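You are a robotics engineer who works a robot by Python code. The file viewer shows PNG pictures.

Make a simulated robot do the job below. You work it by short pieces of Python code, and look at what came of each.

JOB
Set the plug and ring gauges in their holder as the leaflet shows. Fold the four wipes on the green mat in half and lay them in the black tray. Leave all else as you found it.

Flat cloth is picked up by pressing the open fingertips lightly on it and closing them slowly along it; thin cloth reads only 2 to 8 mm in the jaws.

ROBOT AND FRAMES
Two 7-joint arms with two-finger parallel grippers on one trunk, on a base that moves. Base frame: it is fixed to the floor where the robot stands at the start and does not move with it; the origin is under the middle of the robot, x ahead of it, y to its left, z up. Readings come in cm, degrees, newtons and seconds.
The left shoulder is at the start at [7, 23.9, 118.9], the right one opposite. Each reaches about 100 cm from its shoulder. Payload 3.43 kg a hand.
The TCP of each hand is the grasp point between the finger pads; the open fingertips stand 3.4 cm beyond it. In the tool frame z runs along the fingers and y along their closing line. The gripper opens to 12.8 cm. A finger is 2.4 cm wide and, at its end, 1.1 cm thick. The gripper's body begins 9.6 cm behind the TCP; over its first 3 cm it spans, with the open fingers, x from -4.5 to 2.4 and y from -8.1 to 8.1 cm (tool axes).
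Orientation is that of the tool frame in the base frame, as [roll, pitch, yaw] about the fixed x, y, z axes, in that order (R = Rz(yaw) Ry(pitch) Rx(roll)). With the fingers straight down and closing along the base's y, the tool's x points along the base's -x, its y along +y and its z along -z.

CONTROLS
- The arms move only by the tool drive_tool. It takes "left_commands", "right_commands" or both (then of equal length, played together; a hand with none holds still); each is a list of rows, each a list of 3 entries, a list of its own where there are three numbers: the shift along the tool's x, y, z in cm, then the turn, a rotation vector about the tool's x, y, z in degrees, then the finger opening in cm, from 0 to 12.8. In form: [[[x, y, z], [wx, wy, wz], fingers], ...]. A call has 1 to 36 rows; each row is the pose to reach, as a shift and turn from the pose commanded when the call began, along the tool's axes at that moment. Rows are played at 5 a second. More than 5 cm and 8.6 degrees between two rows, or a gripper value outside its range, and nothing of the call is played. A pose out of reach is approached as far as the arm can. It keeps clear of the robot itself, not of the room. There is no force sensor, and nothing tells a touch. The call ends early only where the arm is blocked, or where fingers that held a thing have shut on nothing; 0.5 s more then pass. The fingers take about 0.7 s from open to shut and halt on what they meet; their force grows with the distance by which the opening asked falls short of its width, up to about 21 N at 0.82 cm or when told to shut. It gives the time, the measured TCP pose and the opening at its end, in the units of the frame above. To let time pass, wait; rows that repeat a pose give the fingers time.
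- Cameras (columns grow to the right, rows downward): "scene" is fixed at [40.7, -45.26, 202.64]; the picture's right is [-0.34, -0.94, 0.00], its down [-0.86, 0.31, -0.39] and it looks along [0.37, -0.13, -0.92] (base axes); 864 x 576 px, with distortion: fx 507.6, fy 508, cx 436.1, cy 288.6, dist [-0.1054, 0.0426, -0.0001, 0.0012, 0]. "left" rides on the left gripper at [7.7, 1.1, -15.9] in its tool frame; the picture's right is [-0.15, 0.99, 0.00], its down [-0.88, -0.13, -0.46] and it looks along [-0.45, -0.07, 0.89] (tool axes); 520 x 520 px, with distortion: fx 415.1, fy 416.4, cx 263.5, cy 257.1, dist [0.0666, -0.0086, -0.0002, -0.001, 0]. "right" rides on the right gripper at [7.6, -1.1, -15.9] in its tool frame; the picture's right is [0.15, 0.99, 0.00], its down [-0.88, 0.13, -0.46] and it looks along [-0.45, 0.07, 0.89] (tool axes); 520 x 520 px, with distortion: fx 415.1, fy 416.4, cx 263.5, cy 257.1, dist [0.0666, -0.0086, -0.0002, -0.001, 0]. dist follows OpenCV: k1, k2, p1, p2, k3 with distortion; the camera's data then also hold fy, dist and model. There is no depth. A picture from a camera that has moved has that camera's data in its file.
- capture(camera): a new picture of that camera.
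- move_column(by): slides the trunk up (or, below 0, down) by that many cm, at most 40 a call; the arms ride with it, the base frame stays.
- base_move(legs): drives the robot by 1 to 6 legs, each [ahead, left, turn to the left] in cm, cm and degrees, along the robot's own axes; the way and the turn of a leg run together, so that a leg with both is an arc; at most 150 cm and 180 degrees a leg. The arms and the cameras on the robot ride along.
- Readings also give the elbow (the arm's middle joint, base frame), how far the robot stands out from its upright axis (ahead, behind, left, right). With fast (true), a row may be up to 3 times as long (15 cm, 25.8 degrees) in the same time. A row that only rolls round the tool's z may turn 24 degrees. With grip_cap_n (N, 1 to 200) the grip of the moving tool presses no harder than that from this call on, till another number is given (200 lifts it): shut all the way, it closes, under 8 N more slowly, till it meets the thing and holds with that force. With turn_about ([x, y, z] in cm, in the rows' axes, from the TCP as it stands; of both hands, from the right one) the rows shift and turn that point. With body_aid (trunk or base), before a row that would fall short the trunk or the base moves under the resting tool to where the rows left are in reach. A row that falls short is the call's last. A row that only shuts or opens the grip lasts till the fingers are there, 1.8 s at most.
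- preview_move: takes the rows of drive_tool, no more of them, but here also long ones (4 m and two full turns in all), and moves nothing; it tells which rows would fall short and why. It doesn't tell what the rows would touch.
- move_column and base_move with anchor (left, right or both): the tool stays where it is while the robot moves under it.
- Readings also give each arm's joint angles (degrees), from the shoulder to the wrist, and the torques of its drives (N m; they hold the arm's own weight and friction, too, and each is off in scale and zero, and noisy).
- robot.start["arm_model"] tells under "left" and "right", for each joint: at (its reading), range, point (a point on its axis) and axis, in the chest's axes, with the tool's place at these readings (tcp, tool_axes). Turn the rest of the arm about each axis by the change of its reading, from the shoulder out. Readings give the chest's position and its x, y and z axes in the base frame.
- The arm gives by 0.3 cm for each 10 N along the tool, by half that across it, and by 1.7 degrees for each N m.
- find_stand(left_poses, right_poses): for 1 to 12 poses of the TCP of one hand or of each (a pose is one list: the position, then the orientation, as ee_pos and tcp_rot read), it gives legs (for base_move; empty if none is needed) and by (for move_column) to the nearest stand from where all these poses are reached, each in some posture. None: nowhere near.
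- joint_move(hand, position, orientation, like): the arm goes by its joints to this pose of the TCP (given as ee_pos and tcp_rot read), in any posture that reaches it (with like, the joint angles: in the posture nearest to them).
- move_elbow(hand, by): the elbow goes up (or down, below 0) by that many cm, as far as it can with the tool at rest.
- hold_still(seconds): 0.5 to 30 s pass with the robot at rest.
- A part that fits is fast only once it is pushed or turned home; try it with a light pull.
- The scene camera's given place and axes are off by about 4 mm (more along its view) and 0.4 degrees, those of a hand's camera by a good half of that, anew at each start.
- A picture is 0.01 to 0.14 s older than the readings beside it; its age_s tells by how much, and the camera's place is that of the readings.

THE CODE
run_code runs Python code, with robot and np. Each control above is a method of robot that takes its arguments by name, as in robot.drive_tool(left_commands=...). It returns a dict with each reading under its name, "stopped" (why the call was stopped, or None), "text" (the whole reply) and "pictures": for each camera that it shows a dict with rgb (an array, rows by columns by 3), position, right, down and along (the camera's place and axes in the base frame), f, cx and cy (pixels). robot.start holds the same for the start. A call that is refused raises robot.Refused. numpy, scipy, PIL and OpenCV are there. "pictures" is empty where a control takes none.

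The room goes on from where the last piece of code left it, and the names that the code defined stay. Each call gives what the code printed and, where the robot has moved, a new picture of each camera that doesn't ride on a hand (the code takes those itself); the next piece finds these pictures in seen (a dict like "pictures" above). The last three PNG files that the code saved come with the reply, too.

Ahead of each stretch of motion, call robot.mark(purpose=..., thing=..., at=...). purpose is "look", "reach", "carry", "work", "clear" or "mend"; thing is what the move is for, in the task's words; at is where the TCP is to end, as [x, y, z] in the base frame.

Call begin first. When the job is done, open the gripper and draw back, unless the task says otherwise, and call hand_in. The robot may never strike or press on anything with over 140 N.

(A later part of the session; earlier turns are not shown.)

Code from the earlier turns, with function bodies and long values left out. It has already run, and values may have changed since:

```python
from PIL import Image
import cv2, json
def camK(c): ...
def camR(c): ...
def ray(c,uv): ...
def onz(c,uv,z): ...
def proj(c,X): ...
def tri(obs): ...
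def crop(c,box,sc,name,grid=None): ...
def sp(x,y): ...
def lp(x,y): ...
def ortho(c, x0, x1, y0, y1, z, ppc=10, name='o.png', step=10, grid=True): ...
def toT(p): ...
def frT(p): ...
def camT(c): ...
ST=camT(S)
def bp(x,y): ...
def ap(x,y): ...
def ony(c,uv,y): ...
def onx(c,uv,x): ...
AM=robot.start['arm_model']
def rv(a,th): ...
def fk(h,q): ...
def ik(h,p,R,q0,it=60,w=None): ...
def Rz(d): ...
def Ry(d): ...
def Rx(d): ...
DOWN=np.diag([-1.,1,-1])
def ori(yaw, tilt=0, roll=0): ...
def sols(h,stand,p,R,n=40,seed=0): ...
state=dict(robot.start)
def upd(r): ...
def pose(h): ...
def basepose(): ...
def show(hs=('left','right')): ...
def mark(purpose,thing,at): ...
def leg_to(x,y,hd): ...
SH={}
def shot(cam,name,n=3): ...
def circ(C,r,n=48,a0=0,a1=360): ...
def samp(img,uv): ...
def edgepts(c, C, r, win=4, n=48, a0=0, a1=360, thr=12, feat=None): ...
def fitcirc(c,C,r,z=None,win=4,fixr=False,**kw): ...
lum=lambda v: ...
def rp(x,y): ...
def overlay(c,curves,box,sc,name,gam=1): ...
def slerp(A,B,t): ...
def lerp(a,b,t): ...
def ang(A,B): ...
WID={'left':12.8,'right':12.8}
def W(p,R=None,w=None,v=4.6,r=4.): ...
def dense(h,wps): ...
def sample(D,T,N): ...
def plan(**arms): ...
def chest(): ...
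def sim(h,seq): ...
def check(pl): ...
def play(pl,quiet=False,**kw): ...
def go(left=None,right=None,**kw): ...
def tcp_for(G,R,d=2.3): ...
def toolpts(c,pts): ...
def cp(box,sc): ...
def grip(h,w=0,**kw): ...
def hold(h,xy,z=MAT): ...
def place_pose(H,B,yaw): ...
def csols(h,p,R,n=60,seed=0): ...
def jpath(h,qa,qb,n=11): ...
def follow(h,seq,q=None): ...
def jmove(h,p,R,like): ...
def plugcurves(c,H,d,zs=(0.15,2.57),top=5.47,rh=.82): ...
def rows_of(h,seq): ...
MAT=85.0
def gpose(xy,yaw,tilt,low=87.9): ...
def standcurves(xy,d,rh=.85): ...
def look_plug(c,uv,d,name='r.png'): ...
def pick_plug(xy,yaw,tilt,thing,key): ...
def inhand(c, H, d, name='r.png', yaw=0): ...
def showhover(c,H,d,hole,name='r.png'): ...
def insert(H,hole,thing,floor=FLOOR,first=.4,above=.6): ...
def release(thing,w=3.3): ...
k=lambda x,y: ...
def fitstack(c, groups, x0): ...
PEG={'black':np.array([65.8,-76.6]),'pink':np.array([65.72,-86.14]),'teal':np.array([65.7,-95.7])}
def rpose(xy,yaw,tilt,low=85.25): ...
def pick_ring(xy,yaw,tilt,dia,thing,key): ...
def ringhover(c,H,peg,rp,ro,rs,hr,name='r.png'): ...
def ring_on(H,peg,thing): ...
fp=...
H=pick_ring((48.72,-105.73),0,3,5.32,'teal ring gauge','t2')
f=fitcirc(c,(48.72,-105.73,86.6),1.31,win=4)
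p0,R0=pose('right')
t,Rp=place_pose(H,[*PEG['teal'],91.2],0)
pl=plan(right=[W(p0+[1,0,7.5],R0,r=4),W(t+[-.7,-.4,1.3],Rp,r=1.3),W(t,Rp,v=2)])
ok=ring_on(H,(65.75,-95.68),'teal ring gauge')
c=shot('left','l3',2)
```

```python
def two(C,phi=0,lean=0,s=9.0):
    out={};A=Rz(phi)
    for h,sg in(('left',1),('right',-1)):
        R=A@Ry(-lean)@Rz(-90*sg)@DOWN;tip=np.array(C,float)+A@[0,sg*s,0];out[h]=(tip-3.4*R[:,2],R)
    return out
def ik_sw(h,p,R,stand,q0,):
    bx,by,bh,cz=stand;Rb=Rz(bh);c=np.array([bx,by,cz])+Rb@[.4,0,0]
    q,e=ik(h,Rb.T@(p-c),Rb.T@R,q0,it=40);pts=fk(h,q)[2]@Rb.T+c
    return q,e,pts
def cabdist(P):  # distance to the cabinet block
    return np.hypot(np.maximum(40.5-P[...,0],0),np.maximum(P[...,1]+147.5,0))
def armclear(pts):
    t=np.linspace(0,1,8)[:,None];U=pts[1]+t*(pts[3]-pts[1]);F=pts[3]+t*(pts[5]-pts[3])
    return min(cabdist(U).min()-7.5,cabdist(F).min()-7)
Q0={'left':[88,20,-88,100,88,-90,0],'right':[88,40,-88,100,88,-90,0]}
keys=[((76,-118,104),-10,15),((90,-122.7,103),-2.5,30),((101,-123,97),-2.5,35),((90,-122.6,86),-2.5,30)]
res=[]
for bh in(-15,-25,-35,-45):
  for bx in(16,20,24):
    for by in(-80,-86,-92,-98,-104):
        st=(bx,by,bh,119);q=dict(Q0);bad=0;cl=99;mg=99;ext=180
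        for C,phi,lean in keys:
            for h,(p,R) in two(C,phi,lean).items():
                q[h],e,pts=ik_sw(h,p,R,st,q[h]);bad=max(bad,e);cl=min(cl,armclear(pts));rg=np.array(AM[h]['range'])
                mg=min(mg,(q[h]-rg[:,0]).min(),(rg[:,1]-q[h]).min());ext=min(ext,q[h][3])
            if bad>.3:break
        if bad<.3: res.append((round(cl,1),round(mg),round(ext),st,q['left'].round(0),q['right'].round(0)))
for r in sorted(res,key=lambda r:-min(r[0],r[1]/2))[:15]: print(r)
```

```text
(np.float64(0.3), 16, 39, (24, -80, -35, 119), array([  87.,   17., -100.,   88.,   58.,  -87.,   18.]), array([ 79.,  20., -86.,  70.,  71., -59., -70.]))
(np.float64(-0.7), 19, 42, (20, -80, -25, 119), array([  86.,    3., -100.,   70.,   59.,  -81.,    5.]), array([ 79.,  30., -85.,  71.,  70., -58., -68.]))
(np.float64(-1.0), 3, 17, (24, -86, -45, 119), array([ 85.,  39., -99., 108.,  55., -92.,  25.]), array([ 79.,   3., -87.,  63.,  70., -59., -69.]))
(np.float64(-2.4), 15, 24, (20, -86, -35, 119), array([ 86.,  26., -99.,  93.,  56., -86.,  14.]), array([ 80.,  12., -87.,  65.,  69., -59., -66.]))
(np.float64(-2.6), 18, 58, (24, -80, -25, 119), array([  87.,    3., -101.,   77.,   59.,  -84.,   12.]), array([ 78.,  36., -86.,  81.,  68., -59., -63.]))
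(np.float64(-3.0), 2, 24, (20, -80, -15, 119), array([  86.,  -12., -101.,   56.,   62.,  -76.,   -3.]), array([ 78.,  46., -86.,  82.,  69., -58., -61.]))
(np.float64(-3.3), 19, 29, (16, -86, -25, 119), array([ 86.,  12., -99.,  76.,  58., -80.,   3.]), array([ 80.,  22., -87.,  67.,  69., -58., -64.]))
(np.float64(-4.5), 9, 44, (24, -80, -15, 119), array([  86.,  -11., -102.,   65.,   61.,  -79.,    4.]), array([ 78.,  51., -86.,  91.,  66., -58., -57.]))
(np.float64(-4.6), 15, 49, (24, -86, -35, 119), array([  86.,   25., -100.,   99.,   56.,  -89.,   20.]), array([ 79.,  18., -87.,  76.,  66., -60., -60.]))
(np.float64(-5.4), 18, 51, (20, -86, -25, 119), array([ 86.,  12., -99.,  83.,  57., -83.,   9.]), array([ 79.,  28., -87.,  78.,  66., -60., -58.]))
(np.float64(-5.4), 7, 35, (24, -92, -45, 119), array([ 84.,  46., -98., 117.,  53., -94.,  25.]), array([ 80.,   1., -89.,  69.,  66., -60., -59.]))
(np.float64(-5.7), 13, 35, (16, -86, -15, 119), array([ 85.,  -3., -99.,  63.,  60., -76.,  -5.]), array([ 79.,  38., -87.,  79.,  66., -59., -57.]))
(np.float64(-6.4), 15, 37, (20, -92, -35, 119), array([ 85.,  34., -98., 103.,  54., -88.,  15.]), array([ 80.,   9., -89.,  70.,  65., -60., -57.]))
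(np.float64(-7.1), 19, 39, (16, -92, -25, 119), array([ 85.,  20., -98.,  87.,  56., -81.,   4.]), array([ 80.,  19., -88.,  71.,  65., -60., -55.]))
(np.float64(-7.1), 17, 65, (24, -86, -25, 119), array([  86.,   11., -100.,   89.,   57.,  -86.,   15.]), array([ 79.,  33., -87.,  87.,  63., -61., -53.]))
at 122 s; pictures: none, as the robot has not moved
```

```python
def evalstand(st,keys,Q=Q0,verbose=False):
    q=dict(Q);bad=0;cls=[];mg=99;ext=180
    for C,phi,lean in keys:
        cl=99
        for h,(p,R) in two(C,phi,lean).items():
            q[h],e,pts=ik_sw(h,p,R,st,q[h]);bad=max(bad,e);cl=min(cl,armclear(pts));rg=np.array(AM[h]['range'])
            mg=min(mg,(q[h]-rg[:,0]).min(),(rg[:,1]-q[h]).min());ext=min(ext,q[h][3])
            if verbose: print(C,h,q[h].round(0),'e%.1f'%e,'elbow',pts[3].round(0),'wrist',pts[5].round(0))
        cls.append(round(float(cl),1))
        if bad>.3 and not verbose:break
    return bad,cls,round(mg),round(ext)
keys=[((78,-110,104),-15,20),((90,-122.7,103),-2.5,33),((101,-123,97),-2.5,38),((90,-122.6,86),-2.5,30)]
for Q in(Q0,{'left':Q0['left'],'right':[105,30,-120,90,88,-70,-60]}):
  res=[]
  for bh in(-20,-25,-30,-35,-40):
    for bx in(20,23,26):
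      for by in(-70,-74,-78,-82):
        st=(bx,by,bh,119);bad,cls,mg,ext=evalstand(st,keys,Q)
        if bad<.3: res.append((min(cls),cls,mg,ext,st))
  for r in sorted(res,key=lambda r:-min(r[0],r[2]/2.5))[:8]: print(r)
  print()
```

```text
(7.3, [7.3, 8.7, 9.2, 9.5], 17, 42, (26, -70, -30, 119))
(8.7, [8.7, 9.5, 9.2, 9.5], 17, 27, (26, -70, -35, 119))
(6.9, [6.9, 8.7, 9.2, 9.5], 15, 24, (26, -74, -40, 119))
(8.6, [8.6, 9.5, 9.3, 9.5], 14, 21, (23, -70, -30, 119))
(5.4, [5.4, 6.6, 9.2, 7.9], 17, 41, (26, -74, -35, 119))
(5.3, [5.3, 6.6, 9.2, 7.9], 19, 37, (23, -74, -30, 119))
(6.8, [6.8, 8.7, 9.3, 9.5], 13, 15, (23, -74, -35, 119))
(5.4, [5.4, 6.8, 9.3, 8.1], 11, 30, (20, -74, -25, 119))

(7.2, [7.6, 7.2, 9.2, 8.1], 19, 37, (23, -74, -30, 119))
(9.2, [9.5, 9.3, 9.2, 9.5], 17, 42, (26, -70, -30, 119))
(9.2, [10.9, 9.5, 9.2, 9.5], 17, 27, (26, -70, -35, 119))
(7.2, [7.8, 7.2, 9.2, 7.9], 17, 41, (26, -74, -35, 119))
(9.1, [9.3, 9.1, 9.2, 9.5], 15, 24, (26, -74, -40, 119))
(5.6, [6.2, 5.6, 9.2, 6.4], 14, 43, (23, -74, -25, 119))
(5.6, [6.1, 5.6, 9.2, 6.6], 19, 30, (20, -78, -30, 119))
(9.2, [10.7, 9.5, 9.2, 9.5], 14, 20, (23, -70, -30, 119))
at 122 s; pictures: none, as the robot has not moved
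```

```python
def wmask(im,col):
    f=cv2.GaussianBlur(im.astype('f4'),(0,0),1.0);r,g,b=f[...,0],f[...,1],f[...,2]
    if col=='white': m=(np.minimum(np.minimum(r,g),b)>115)&(np.abs(r-g)<22)&(np.abs(b-g)<30)
    if col=='pink': m=(r>g+8)&(r>95)&(b>g-8)
    if col=='yellow': m=(r>115)&(g>105)&(b<r-35)
    if col=='blue': m=(b>g+12)&(b>r+45)&(b>115)
    return m
def outline(c,col,seed,z=85.2,box=(40,110,-62,4),ppc=10):
    im=ortho(c,*box,z,ppc=ppc,name=None,grid=False);m=wmask(im,col).astype('u1')
    n,lab=cv2.connectedComponents(m);l=lab[int((box[1]-seed[0])*ppc),int((box[3]-seed[1])*ppc)];m=lab==l
    I,J=np.nonzero(m);return np.stack([box[1]-(I+.5)/ppc,box[3]-(J+.5)/ppc],1)
def describe(Pw):
    c=Pw.mean(0);out=[]
    for dy in(9,0,-9):
        s=Pw[np.abs(Pw[:,1]-c[1]-dy)<.8];out.append((round(s[:,0].min(),1),round(s[:,0].max(),1),round(s[:,0].mean(),2)))
    s=Pw[np.abs(Pw[:,0]-c[0])<.8]
    cs=[Pw[np.argmax(Pw@np.array(d))] for d in[(-1,1),(-1,-1),(1,-1),(1,1)]]
    print('centre',c,'area',len(Pw)/100,'x at +9,0,-9',np.array(out).tolist(),'y ends',s[:,1].max().round(1),s[:,1].min().round(1),'corners',np.array(cs).round(1).tolist())
WC={'white':(59,-43),'pink':(59,-14),'yellow':(88,-43),'blue':(88,-14)}
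sc=SH['g1s']=None
for nm,c,cols in[('scene0',ST,['white','yellow','blue']),('s1',SH['s1'],['pink']),('l2',SH['l2'],['white']),('l3',SH['l3'],['white']),('l0',SH['l0'],['pink'])]:
    for col in cols: print(nm,col,end=' ');describe(outline(c,col,np.array(WC[col])+[5,0]))
```

```text
scene0 white centre [ 59.6  -43.52] area 612.12 x at +9,0,-9 [[47.0, 71.6, 59.36], [47.4, 72.4, 59.89], [47.2, 71.8, 59.51]] y ends -31.2 -56.2 corners [[46.6, -31.2], [47.2, -55.6], [71.6, -55.4], [71.4, -31.0]]
scene0 yellow centre [ 88.44 -43.52] area 621.77 x at +9,0,-9 [[76.4, 101.0, 88.67], [76.0, 101.4, 88.7], [75.4, 100.2, 87.87]] y ends -31.0 -56.4 corners [[76.0, -30.4], [75.2, -55.0], [100.0, -56.0], [101.0, -31.6]]
scene0 blue centre [ 88.39 -14.72] area 619.03 x at +9,0,-9 [[75.8, 100.4, 88.15], [76.0, 101.4, 88.66], [76.0, 100.6, 88.32]] y ends -2.2 -27.6 corners [[75.4, -2.3], [75.8, -26.8], [100.6, -26.4], [100.2, -2.0]]
s1 pink centre [ 66.53 -12.41] area 241.94 x at +9,0,-9 [[57.2, 72.4, 64.43], [60.6, 72.4, 66.71], [64.8, 71.6, 68.25]] y ends -3.0 -25.4 corners [[57.2, -2.2], [68.8, -27.6], [71.0, -27.4], [72.2, -3.0]]
l2 white centre [ 59.3  -42.87] area 587.18 x at +9,0,-9 [[46.6, 71.4, 59.07], [47.0, 72.2, 59.6], [46.8, 71.6, 59.5]] y ends -31.0 -51.0 corners [[46.2, -30.8], [46.6, -55.6], [71.6, -55.4], [71.2, -30.8]]
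l3 white centre [ 59.45 -42.92] area 591.59 x at +9,0,-9 [[46.6, 71.4, 59.1], [47.0, 72.0, 59.52], [47.0, 71.6, 59.93]] y ends -31.0 -53.6 corners [[46.2, -30.8], [46.6, -55.6], [71.8, -55.4], [71.2, -30.8]]
l0 pink centre [ 59.47 -14.25] area 615.06 x at +9,0,-9 [[47.6, 72.2, 59.93], [47.0, 72.4, 59.75], [46.2, 71.2, 58.67]] y ends -1.8 -25.4 corners [[47.2, -1.0], [45.8, -25.8], [71.0, -27.2], [72.2, -2.6]]
at 122 s; pictures: none, as the robot has not moved
```

```python
def W2(C,phi=0,lean=0,w=None,s=9.0,v=4.6,r=4.):
    d=two(C,phi,lean,s);return {h:W(d[h][0],d[h][1],w,v,r) for h in d}
def plan2(wps): return plan(left=[k['left'] for k in wps],right=[k['right'] for k in wps])
p,R=release('teal ring gauge',6.8)
Cw=np.array([59.2,-43.45,87.0]);a=W2(Cw,0.5,0,5.5,v=3);b=W2(Cw+[0,0,5],0.5,0,5.5,r=3)
pl=plan(left=[b['left'],a['left']],right=[W(p+[-.7,0,7],R,r=3),W((60,-66,98.5),ori(70),r=6),b['right'],a['right']])
if check(pl):
    mark('reach','white wipe',a['right']['p']);play(pl)
    c=shot('right','w1r');crop(c,(0,0,520,400),1.8,'r.png');c=shot('left','w1l');crop(c,(0,0,520,400),1.8,'l.png')
    print(state['left_joint torques'],state['right_joint torques'])
```

```text
right width 6.78
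left rows 16 ikerr 0.01 q [ 79.  63. -83. 118.  84. -89. -35.] elbow end [ 37.  -9. 115.] min [ 36.  -9. 115.] max [ 37.  -8. 121.] wrist [ 59. -34. 114.]
right rows 16 ikerr 0.01 q [ 85.  -6. -92.  86.  86. -88.   1.] elbow end [ 57. -86. 115.] min [  45. -124.  115.] max [ 58. -86. 120.] wrist [ 59. -52. 114.]
every row is in reach
left [ 59.13 -34.5   90.44] yaw,tilt,roll [-89.5  -0.   -0.1] w 5.51 elbow [ 36.62  -9.18 114.7 ] q [78.2, 63.5, -82.3, 118.6, 83.9, -90.0, -34.8]
right [ 59.45 -52.46  90.54] yaw,tilt,roll [90.2 -0.1  0.1] w 5.47 elbow [ 57.22 -86.39 115.7 ] q [86.0, -5.8, -92.0, 86.5, 86.0, -88.2, 2.2]
chest [  8.48 -69.74 118.73] -0.012264784923286486 t 127.1
[23.72, 1.85, 14.32, 1.89, 0.38, -0.22, 0.08] [27.68, -1.0, 9.07, 0.49, 0.25, -0.02, 0.1]
at 127 s; pictures: scene, r.png, l.png
```

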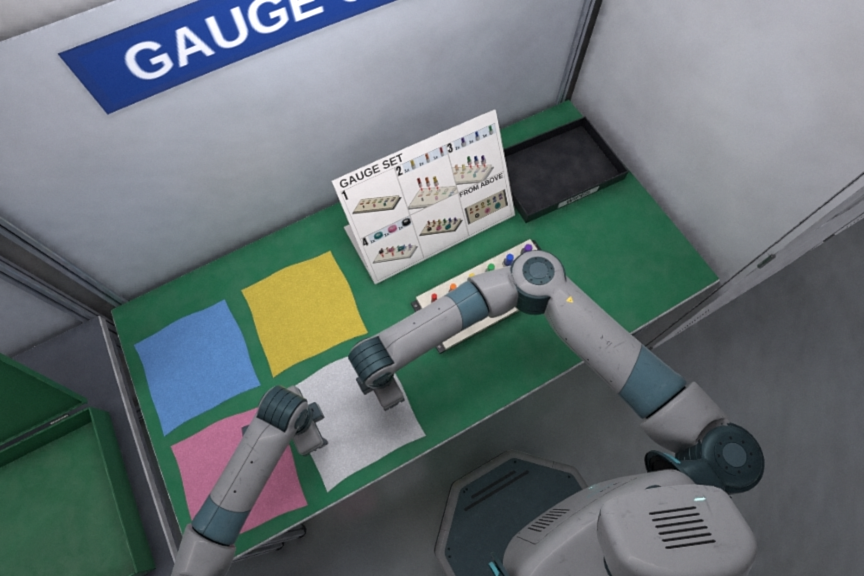

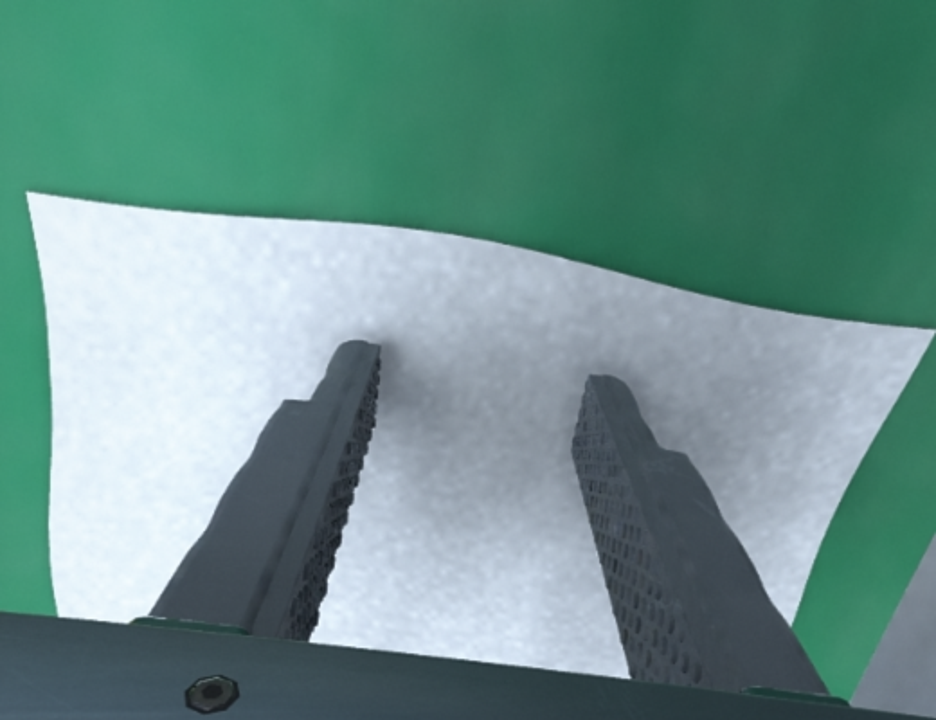

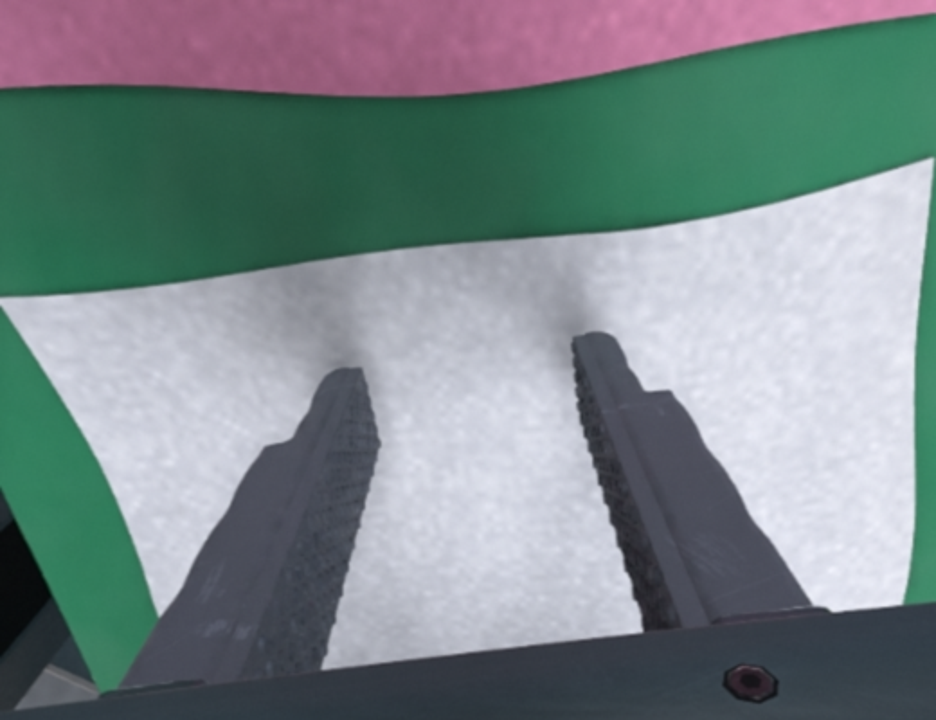

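```python
def midline(c,col,y,x0):
    # near and far edge of the wipe along the line y; fingers may hide the middle only
    xs=np.arange(x0-16,x0+16,.05);pts=np.stack([xs,np.full_like(xs,y),np.full_like(xs,85.2)],1);uv=proj(c,pts)
    m=wmask(c['rgb'],col);ok=(uv[:,0]>0)&(uv[:,0]<c['rgb'].shape[1]-1)&(uv[:,1]>0)&(uv[:,1]<c['rgb'].shape[0]-1)
    v=np.zeros(len(xs),bool);v[ok]=m[uv[ok,1].round().astype(int),uv[ok,0].round().astype(int)]
    return xs[v].min(),xs[v].max(),(xs[v].min()+xs[v].max())/2
def fingerbias(c):
    w=c['w']/2;return [proj(c,toolpts(c,[(1.2,s*w,3.4)]))[0]*1.8 for s in(-1,1)]
print(midline(SH['w1l'],'white',-34.45,59.2),midline(SH['w1r'],'white',-52.45,59.2))
print(fingerbias(SH['w1l']),fingerbias(SH['w1r']))
```

```text
(np.float64(46.849999999999795), np.float64(71.59999999999839), np.float64(59.22499999999909)) (np.float64(46.849999999999795), np.float64(71.4999999999984), np.float64(59.174999999999095))
[array([369.1 , 364.46]), array([571.87, 335.64])] [array([377.12, 339.17]), array([577.98, 367.77])]
at 127 s; pictures: none, as the robot has not moved
```

```python
Cw=np.array([59.3,-43.45,85.0]);a=W2(Cw,0,0,5.5,v=.7)
mark('reach','white wipe',a['right']['p'])
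play(plan2([a]))
for h in a: print(h,'lag',pose(h)[0][2]-a[h]['p'][2],state[h+'_joint torques'])
c=shot('right','w2r',1);crop(c,(0,0,520,400),1.8,'r.png');c=shot('left','w2l',1);crop(c,(0,0,520,400),1.8,'l.png');
```

```text
left [ 59.31 -34.5   88.56] yaw,tilt,roll [-89.9  -0.   -0.2] w 5.47 elbow [ 36.7   -9.29 113.9 ] q [76.3, 63.2, -83.0, 117.8, 82.1, -88.3, -35.6]
right [ 59.27 -52.51  88.56] yaw,tilt,roll [90.2  0.2 -0.1] w 5.47 elbow [ 57.09 -86.58 114.4 ] q [84.3, -5.6, -93.1, 86.8, 84.2, -86.9, 2.4]
chest [  8.47 -69.76 118.74] -0.012264784923286486 t 128.2
left lag 0.1599999999999966 [21.0, 4.22, 13.41, 1.41, 0.12, -0.12, 0.05]
right lag 0.1599999999999966 [25.19, -1.57, 7.86, 0.26, 0.33, 0.08, 0.06]
at 128 s; pictures: scene, r.png, l.png
```

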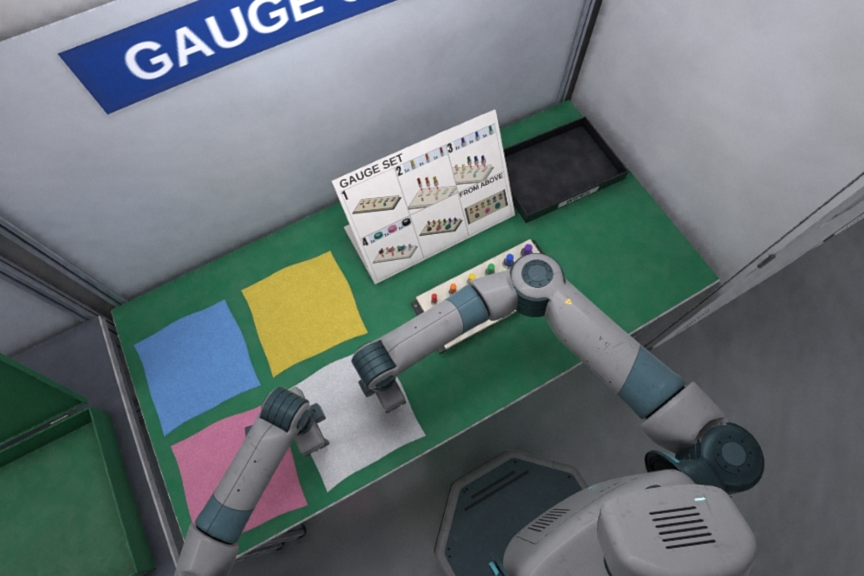

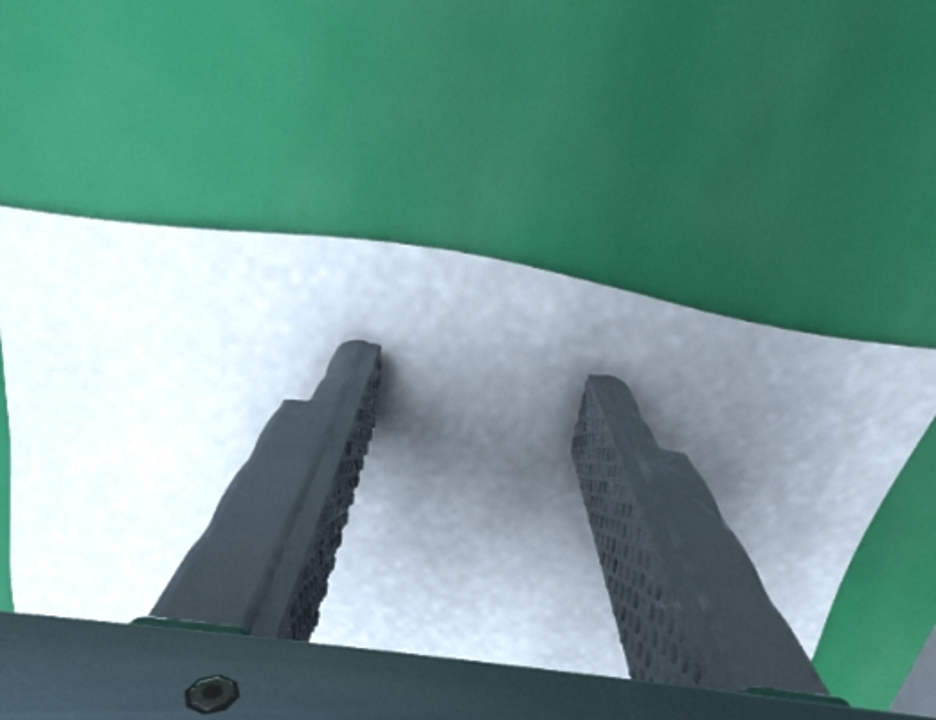

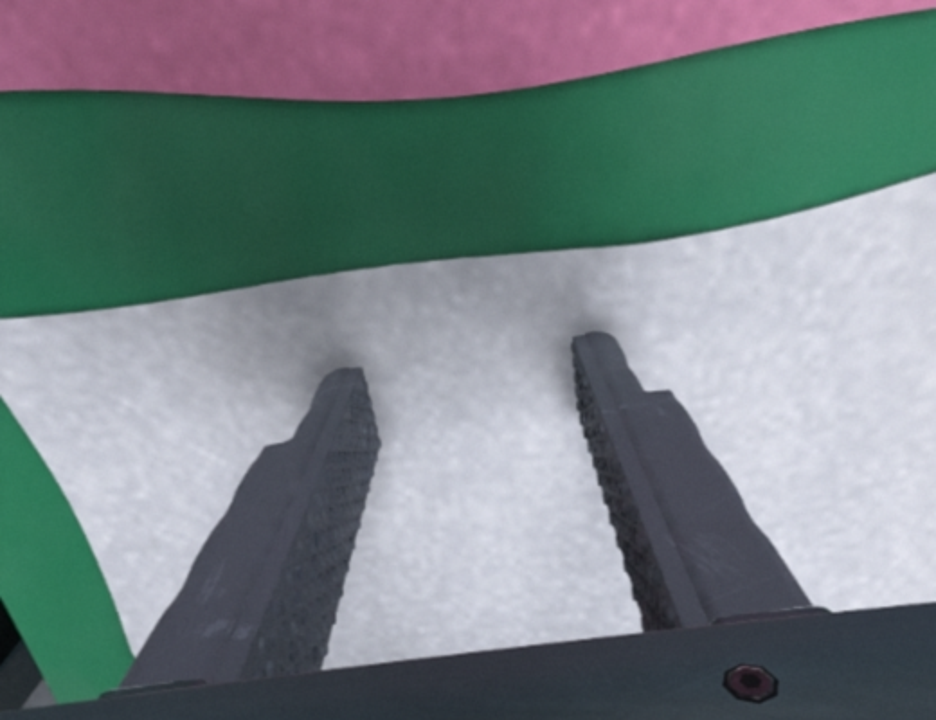

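```python
def both_fingers(ws):
    rows=[[[0,0,0],[0,0,0],float(w)] for w in ws]
    r=upd(robot.drive_tool(left_commands=rows,right_commands=rows));WID['left']=WID['right']=float(ws[-1]);print('widths',state['left_gripper_width'],state['right_gripper_width'],'z',pose('left')[0][2].round(2),pose('right')[0][2].round(2),'t',state['clock'])
def hands(key,sc=1.5,n=1):
    a=shot('left',key+'l',n);b=shot('right',key+'r',n)
    im=np.hstack([a['rgb'][:400],b['rgb'][:400]]);Image.fromarray(im).resize((int(im.shape[1]*sc),int(im.shape[0]*sc)),Image.BICUBIC).save('h.png')
mark('work','white wipe',a['right']['p'])
both_fingers(np.arange(5.0,2.4,-.5));hands('w3')
```

```text
widths 2.45 2.48 z 88.55 88.55 t 130.4
at 130 s; pictures: scene, h.png
```

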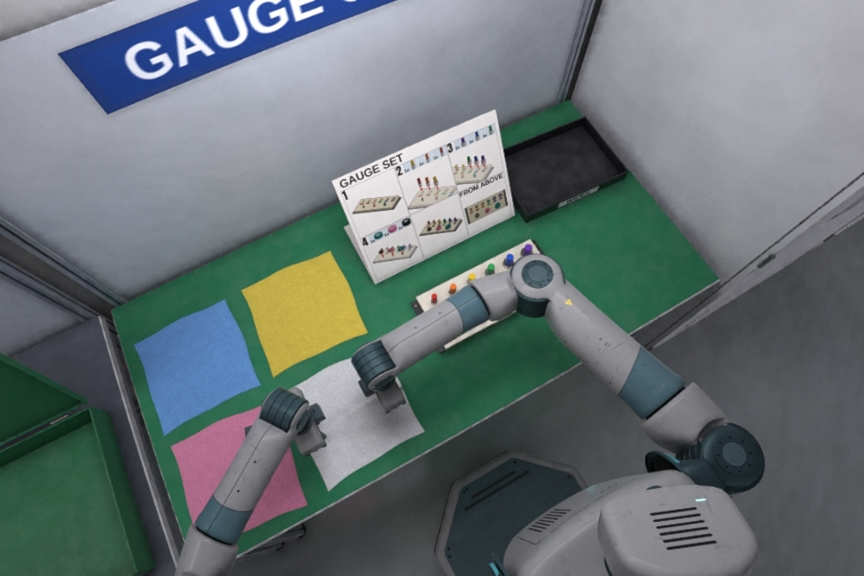

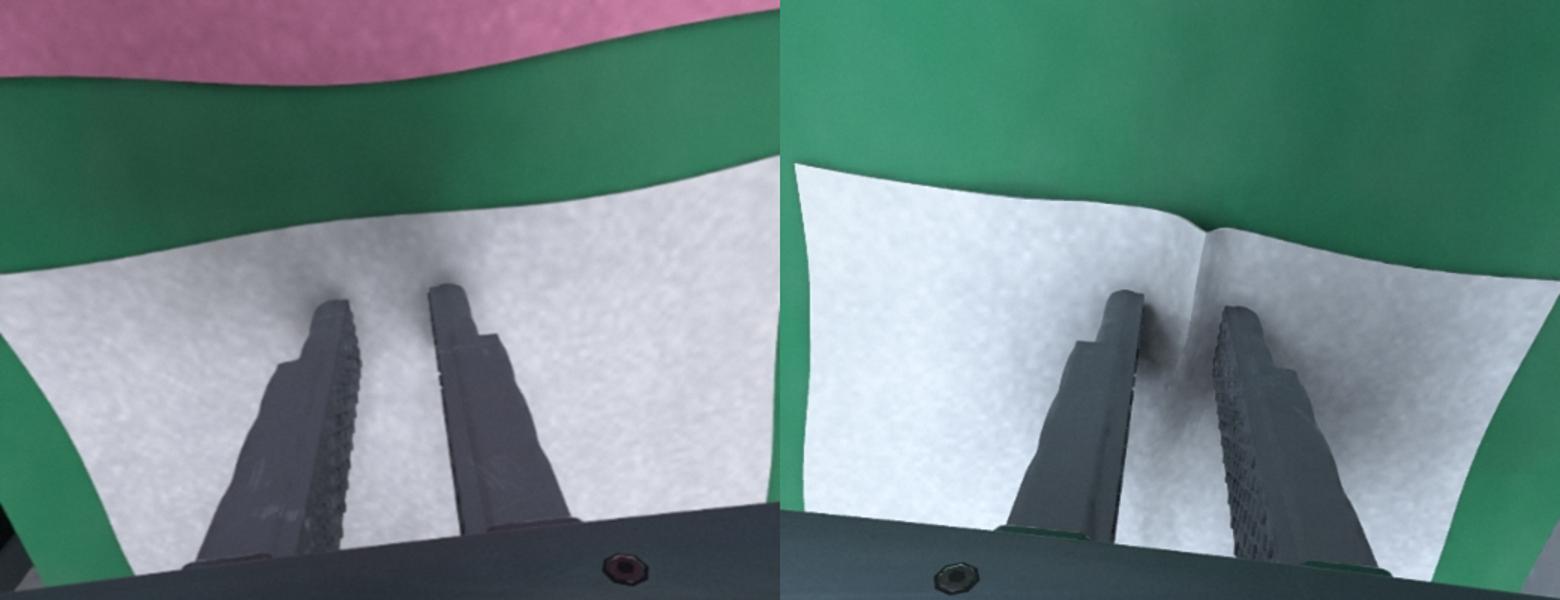

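```python
for k_ in('w1','w2','w3'): print(k_,np.round(midline(SH[k_+'l'],'white',-35.5,59.2),2),np.round(midline(SH[k_+'r'],'white',-52.45,59.2),2))
show();print(state['left_joint torques'],state['right_joint torques'])
a_=ortho(SH['w3l'],43,76,-45,-26,85.2,ppc=25,name=None);b_=ortho(SH['w2l'],43,76,-45,-26,85.2,ppc=25,name=None);c_=ortho(SH['w3r'],43,76,-60,-41,85.2,ppc=25,name=None)
Image.fromarray(np.hstack([b_,a_,c_])).save('o.png')
```

```text
w1 [47.   71.65 59.32] [46.85 71.5  59.17]
w2 [47.  71.4 59.2] [46.85 71.6  59.22]
w3 [47.15 71.5  59.32] [47.75 70.65 59.2 ]
left [ 59.35 -34.46  88.55] yaw,tilt,roll [-89.9   0.2   0. ] w 2.45 elbow [ 36.61  -9.27 113.9 ] q [76.3, 63.3, -82.9, 117.6, 82.0, -88.1, -35.8]
right [ 59.25 -52.48  88.55] yaw,tilt,roll [90.2  0.2  0.1] w 2.48 elbow [ 57.11 -86.48 114.3 ] q [84.2, -5.7, -93.0, 86.5, 84.3, -86.9, 2.2]
chest [  8.4  -69.77 118.73] -0.006604130047263949 t 130.4
[21.06, 3.43, 13.06, 1.25, 0.18, -0.23, 0.02] [24.74, -1.35, 7.5, -0.08, 0.05, 0.0, 0.04]
at 130 s; pictures: o.png
```

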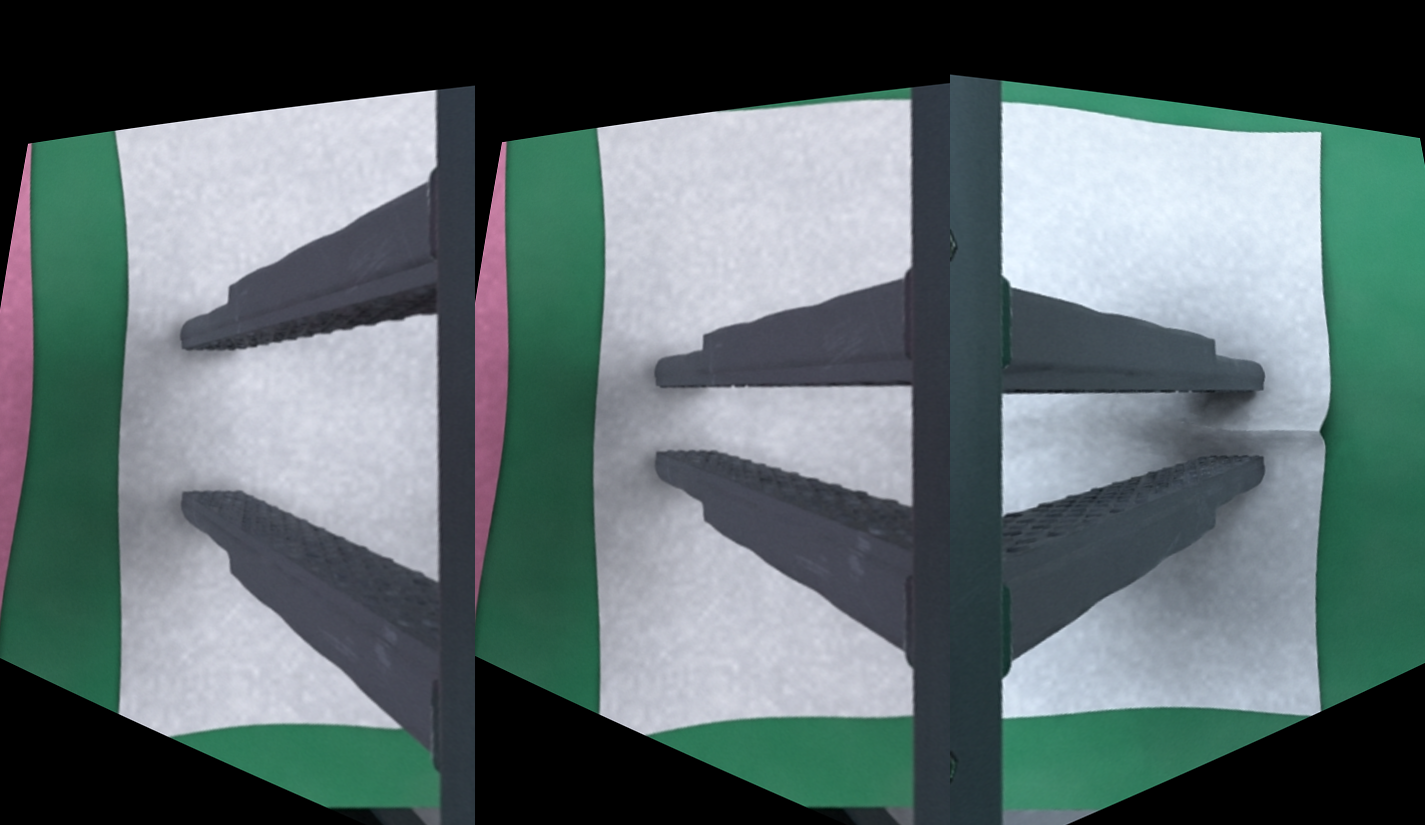

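```python
L_=[[[0,0,.2],[0,0,0],2.5]]+[[[0,0,.2],[0,0,0],w] for w in(2.5,2.15,1.8,1.45)]
R_=[[[0,0,.08],[0,0,0],2.5]]+[[[0,0,.08],[0,0,0],w] for w in(2.5,2.15,1.8,1.45)]
upd(robot.drive_tool(left_commands=L_,right_commands=R_));WID['left']=WID['right']=1.45
hands('w4');show();print(state['left_joint torques'],state['right_joint torques'])
for k_ in('w4',): print(k_,np.round(midline(SH[k_+'l'],'white',-35.5,59.2),2),np.round(midline(SH[k_+'r'],'white',-52.45,59.2),2))
```

```text
left [ 59.33 -34.48  88.54] yaw,tilt,roll [-89.9  -0.    0.1] w 1.51 elbow [ 36.7   -9.29 113.9 ] q [76.2, 63.2, -82.9, 117.6, 81.8, -88.2, -35.6]
right [ 59.26 -52.46  88.54] yaw,tilt,roll [90.2 -0.   0.1] w 1.51 elbow [ 57.03 -86.36 114.3 ] q [84.2, -5.8, -93.1, 86.2, 84.3, -87.0, 2.0]
chest [  8.34 -69.8  118.74] -0.012264784923286486 t 132.0
[20.82, 1.35, 11.27, 1.1, 0.03, 0.02, -0.09] [23.21, -1.9, 6.25, -0.31, 0.0, -0.04, -0.01]
w4 [47.3 71.3 59.3] [48.2 70.2 59.2]
at 132 s; pictures: scene, h.png
```

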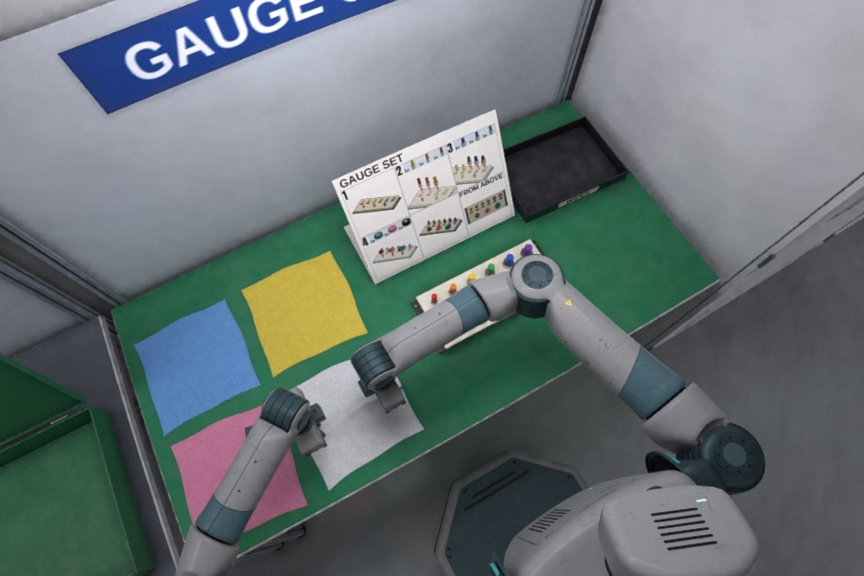

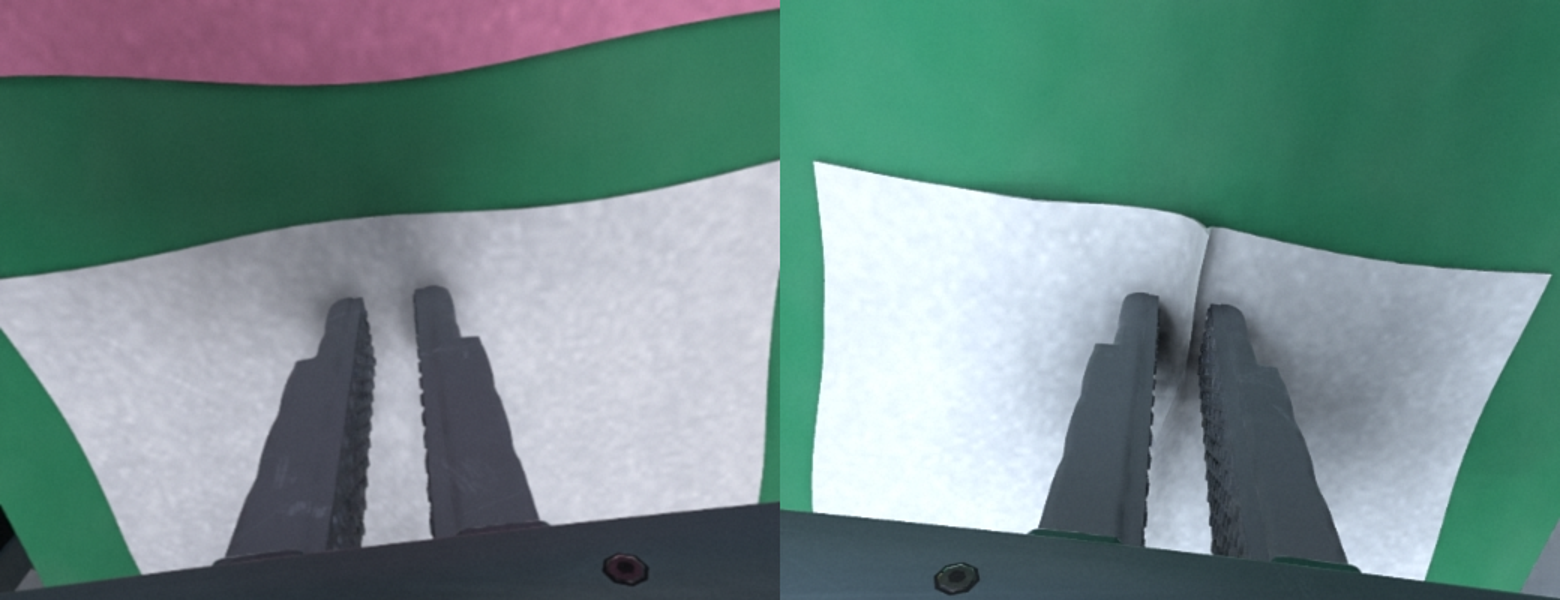

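```python
mark('mend','white wipe',a['left']['p'])
L_=[[[0,0,-.7],[0,0,0],1.45],[[0,0,-1.2],[0,0,0],1.45],[[0,0,-1.4],[0,0,0],4],[[0,0,-1.4],[0,0,0],7],[[0,0,-1.4],[0,0,0],7],[[0,0,-1.4],[0,0,0],7],[[0,0,-1.4],[0,0,0],7]]
R_=[[[0,0,0],[0,0,0],.9],[[0,0,0],[0,0,0],0],[[0,0,0],[0,0,0],0],[[0,0,0],[0,0,0],0],[[0,0,-.6],[0,0,0],0],[[0,0,-1.2],[0,0,0],0],[[0,0,-1.8],[0,0,0],0]]
upd(robot.drive_tool(left_commands=L_,right_commands=R_));WID['left']=7;WID['right']=0
hands('w5');show()
for k_ in('w5',): print(k_,np.round(midline(SH[k_+'l'],'white',-35.5,59.2),2),np.round(midline(SH[k_+'r'],'white',-52.45,59.2),2))
```

```text
left [ 59.35 -34.49  89.61] yaw,tilt,roll [-89.9   0.1   0. ] w 7.0 elbow [ 36.72  -9.19 114.3 ] q [77.1, 63.3, -82.2, 118.1, 83.0, -89.3, -35.5]
right [ 59.22 -52.48  90.06] yaw,tilt,roll [90.2 -0.   0.1] w 0.26 elbow [ 57.21 -86.49 115.2 ] q [85.3, -5.6, -91.9, 86.9, 85.3, -88.2, 2.5]
chest [  8.48 -69.73 118.73] -0.012264784923286486 t 134.1
w5 [47.35 71.05 59.2 ] [48.6  69.35 58.97]
at 134 s; pictures: scene, h.png
```

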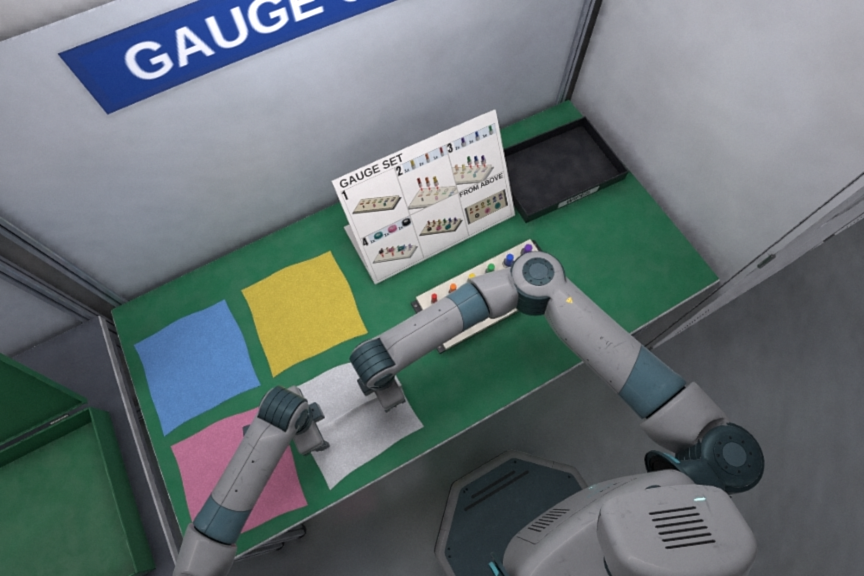

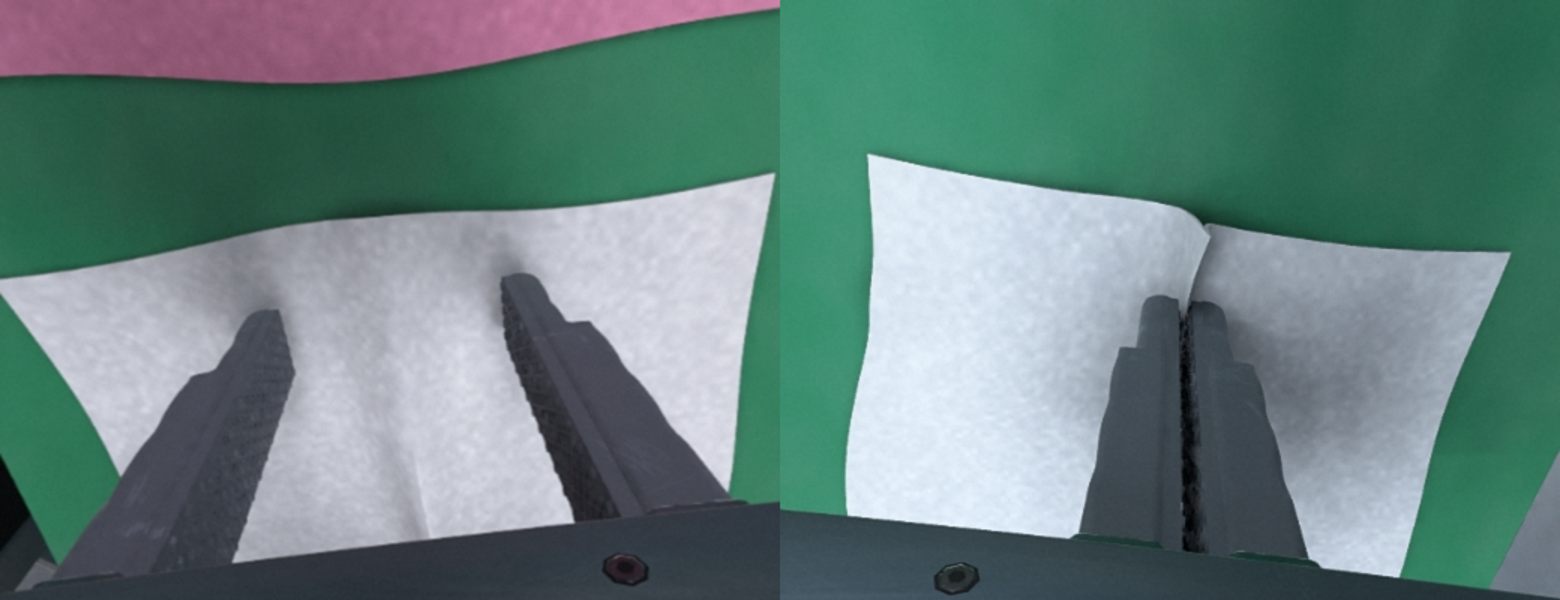

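```python
p,R=pose('left');dz=p[2]-88.36
L_=[[[0,0,dz*.5],[0,0,0],6],[[0,0,dz],[0,0,0],5.5],[[0,0,dz],[0,0,0],5.5]]+[[[0,0,dz],[0,0,0],float(w)] for w in np.arange(5.15,1.5,-.35)]
upd(robot.drive_tool(left_commands=L_));WID['left']=1.65
hands('w6');show()
for k_ in('w6',): print(k_,np.round(midline(SH[k_+'l'],'white',-35.5,59.2),2),np.round(midline(SH[k_+'r'],'white',-52.45,59.2),2))
```

```text
left [ 59.35 -34.49  88.54] yaw,tilt,roll [-89.8  -0.1   0.1] w 1.68 elbow [ 36.7   -9.29 113.8 ] q [76.0, 63.2, -82.5, 117.8, 81.7, -88.5, -35.4]
right [ 59.26 -52.48  90.08] yaw,tilt,roll [90.2 -0.   0.1] w 0.26 elbow [ 57.11 -86.48 115.2 ] q [85.3, -5.7, -91.9, 86.8, 85.3, -88.2, 2.4]
chest [  8.45 -69.77 118.73] -0.012264784923286486 t 138.7
w6 [49.1  70.35 59.72] [48.9 69.3 59.1]
at 139 s; pictures: scene, h.png
```

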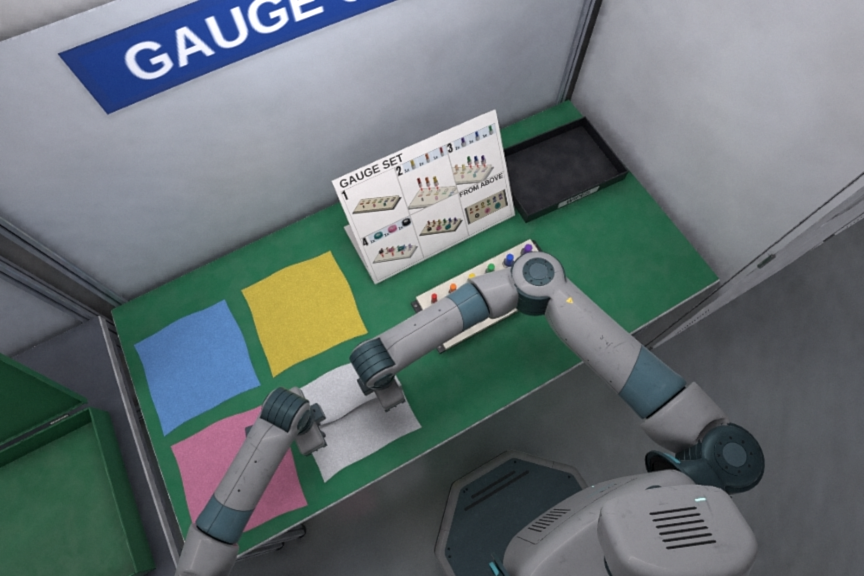

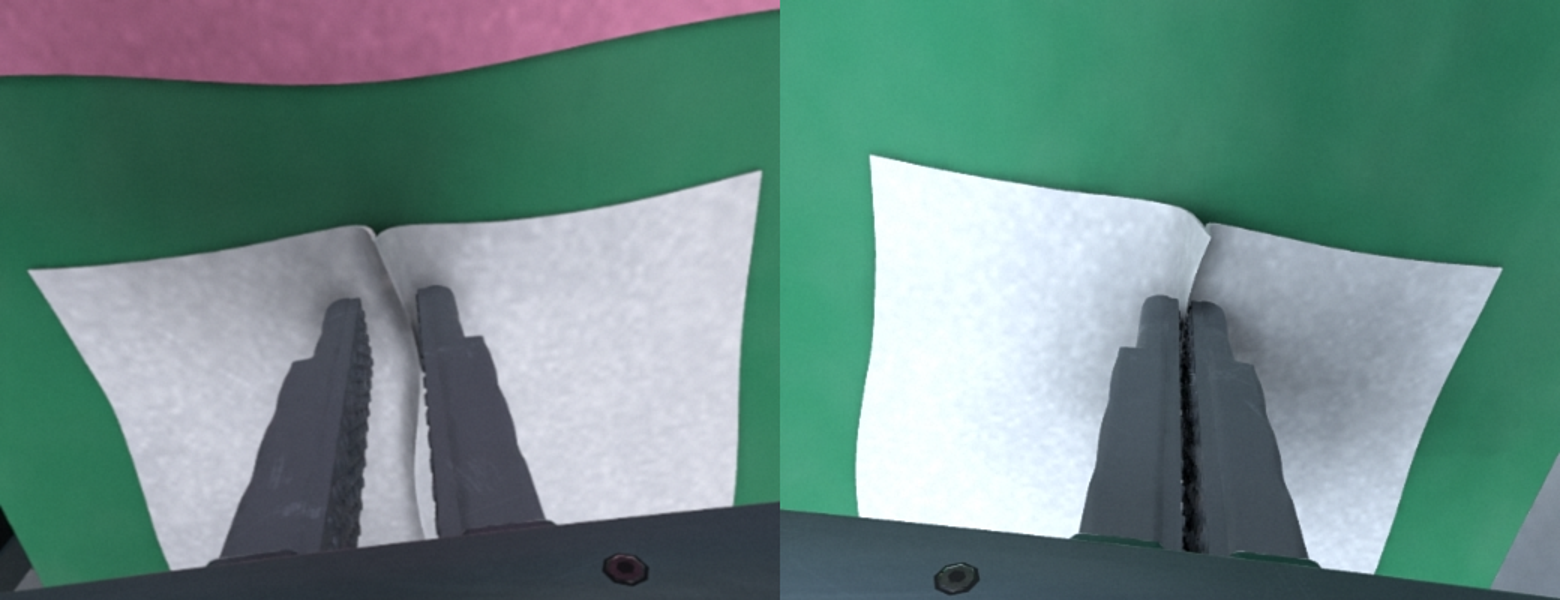

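```python
mark('work','white wipe',a['right']['p']+[0,0,19])
upd(robot.drive_tool(left_commands=[[[0,0,0],[0,0,0],w] for w in(1.25,.8,0)]));WID['left']=0;print(state['left_gripper_width'])
pl=plan2([W2((59.3,-43.45,89),0,0,0,v=1.5,r=1),W2((59.3,-43.45,104),0,0,0,v=3)])
play(pl);hands('w7')
c=shot('scene','s2',1);crop(c,(230,280,470,520),4.5,'a.png');
```

```text
0.88
left [ 59.32 -34.42 107.21] yaw,tilt,roll [-90.3  -0.    0. ] w 0.24 elbow [ 38.03  -9.9  121.3 ] q [94.0, 61.6, -74.7, 115.7, 99.9, -106.0, -34.5]
right [ 59.28 -52.42 107.39] yaw,tilt,roll [89.8 -0.   0.1] w 0.26 elbow [ 56.56 -86.09 126.  ] q [99.2, -6.3, -81.6, 84.3, 98.3, -98.1, 2.0]
chest [  8.49 -69.73 118.77] -0.012264784923286486 t 147.1
at 148 s; pictures: scene, h.png, a.png
```

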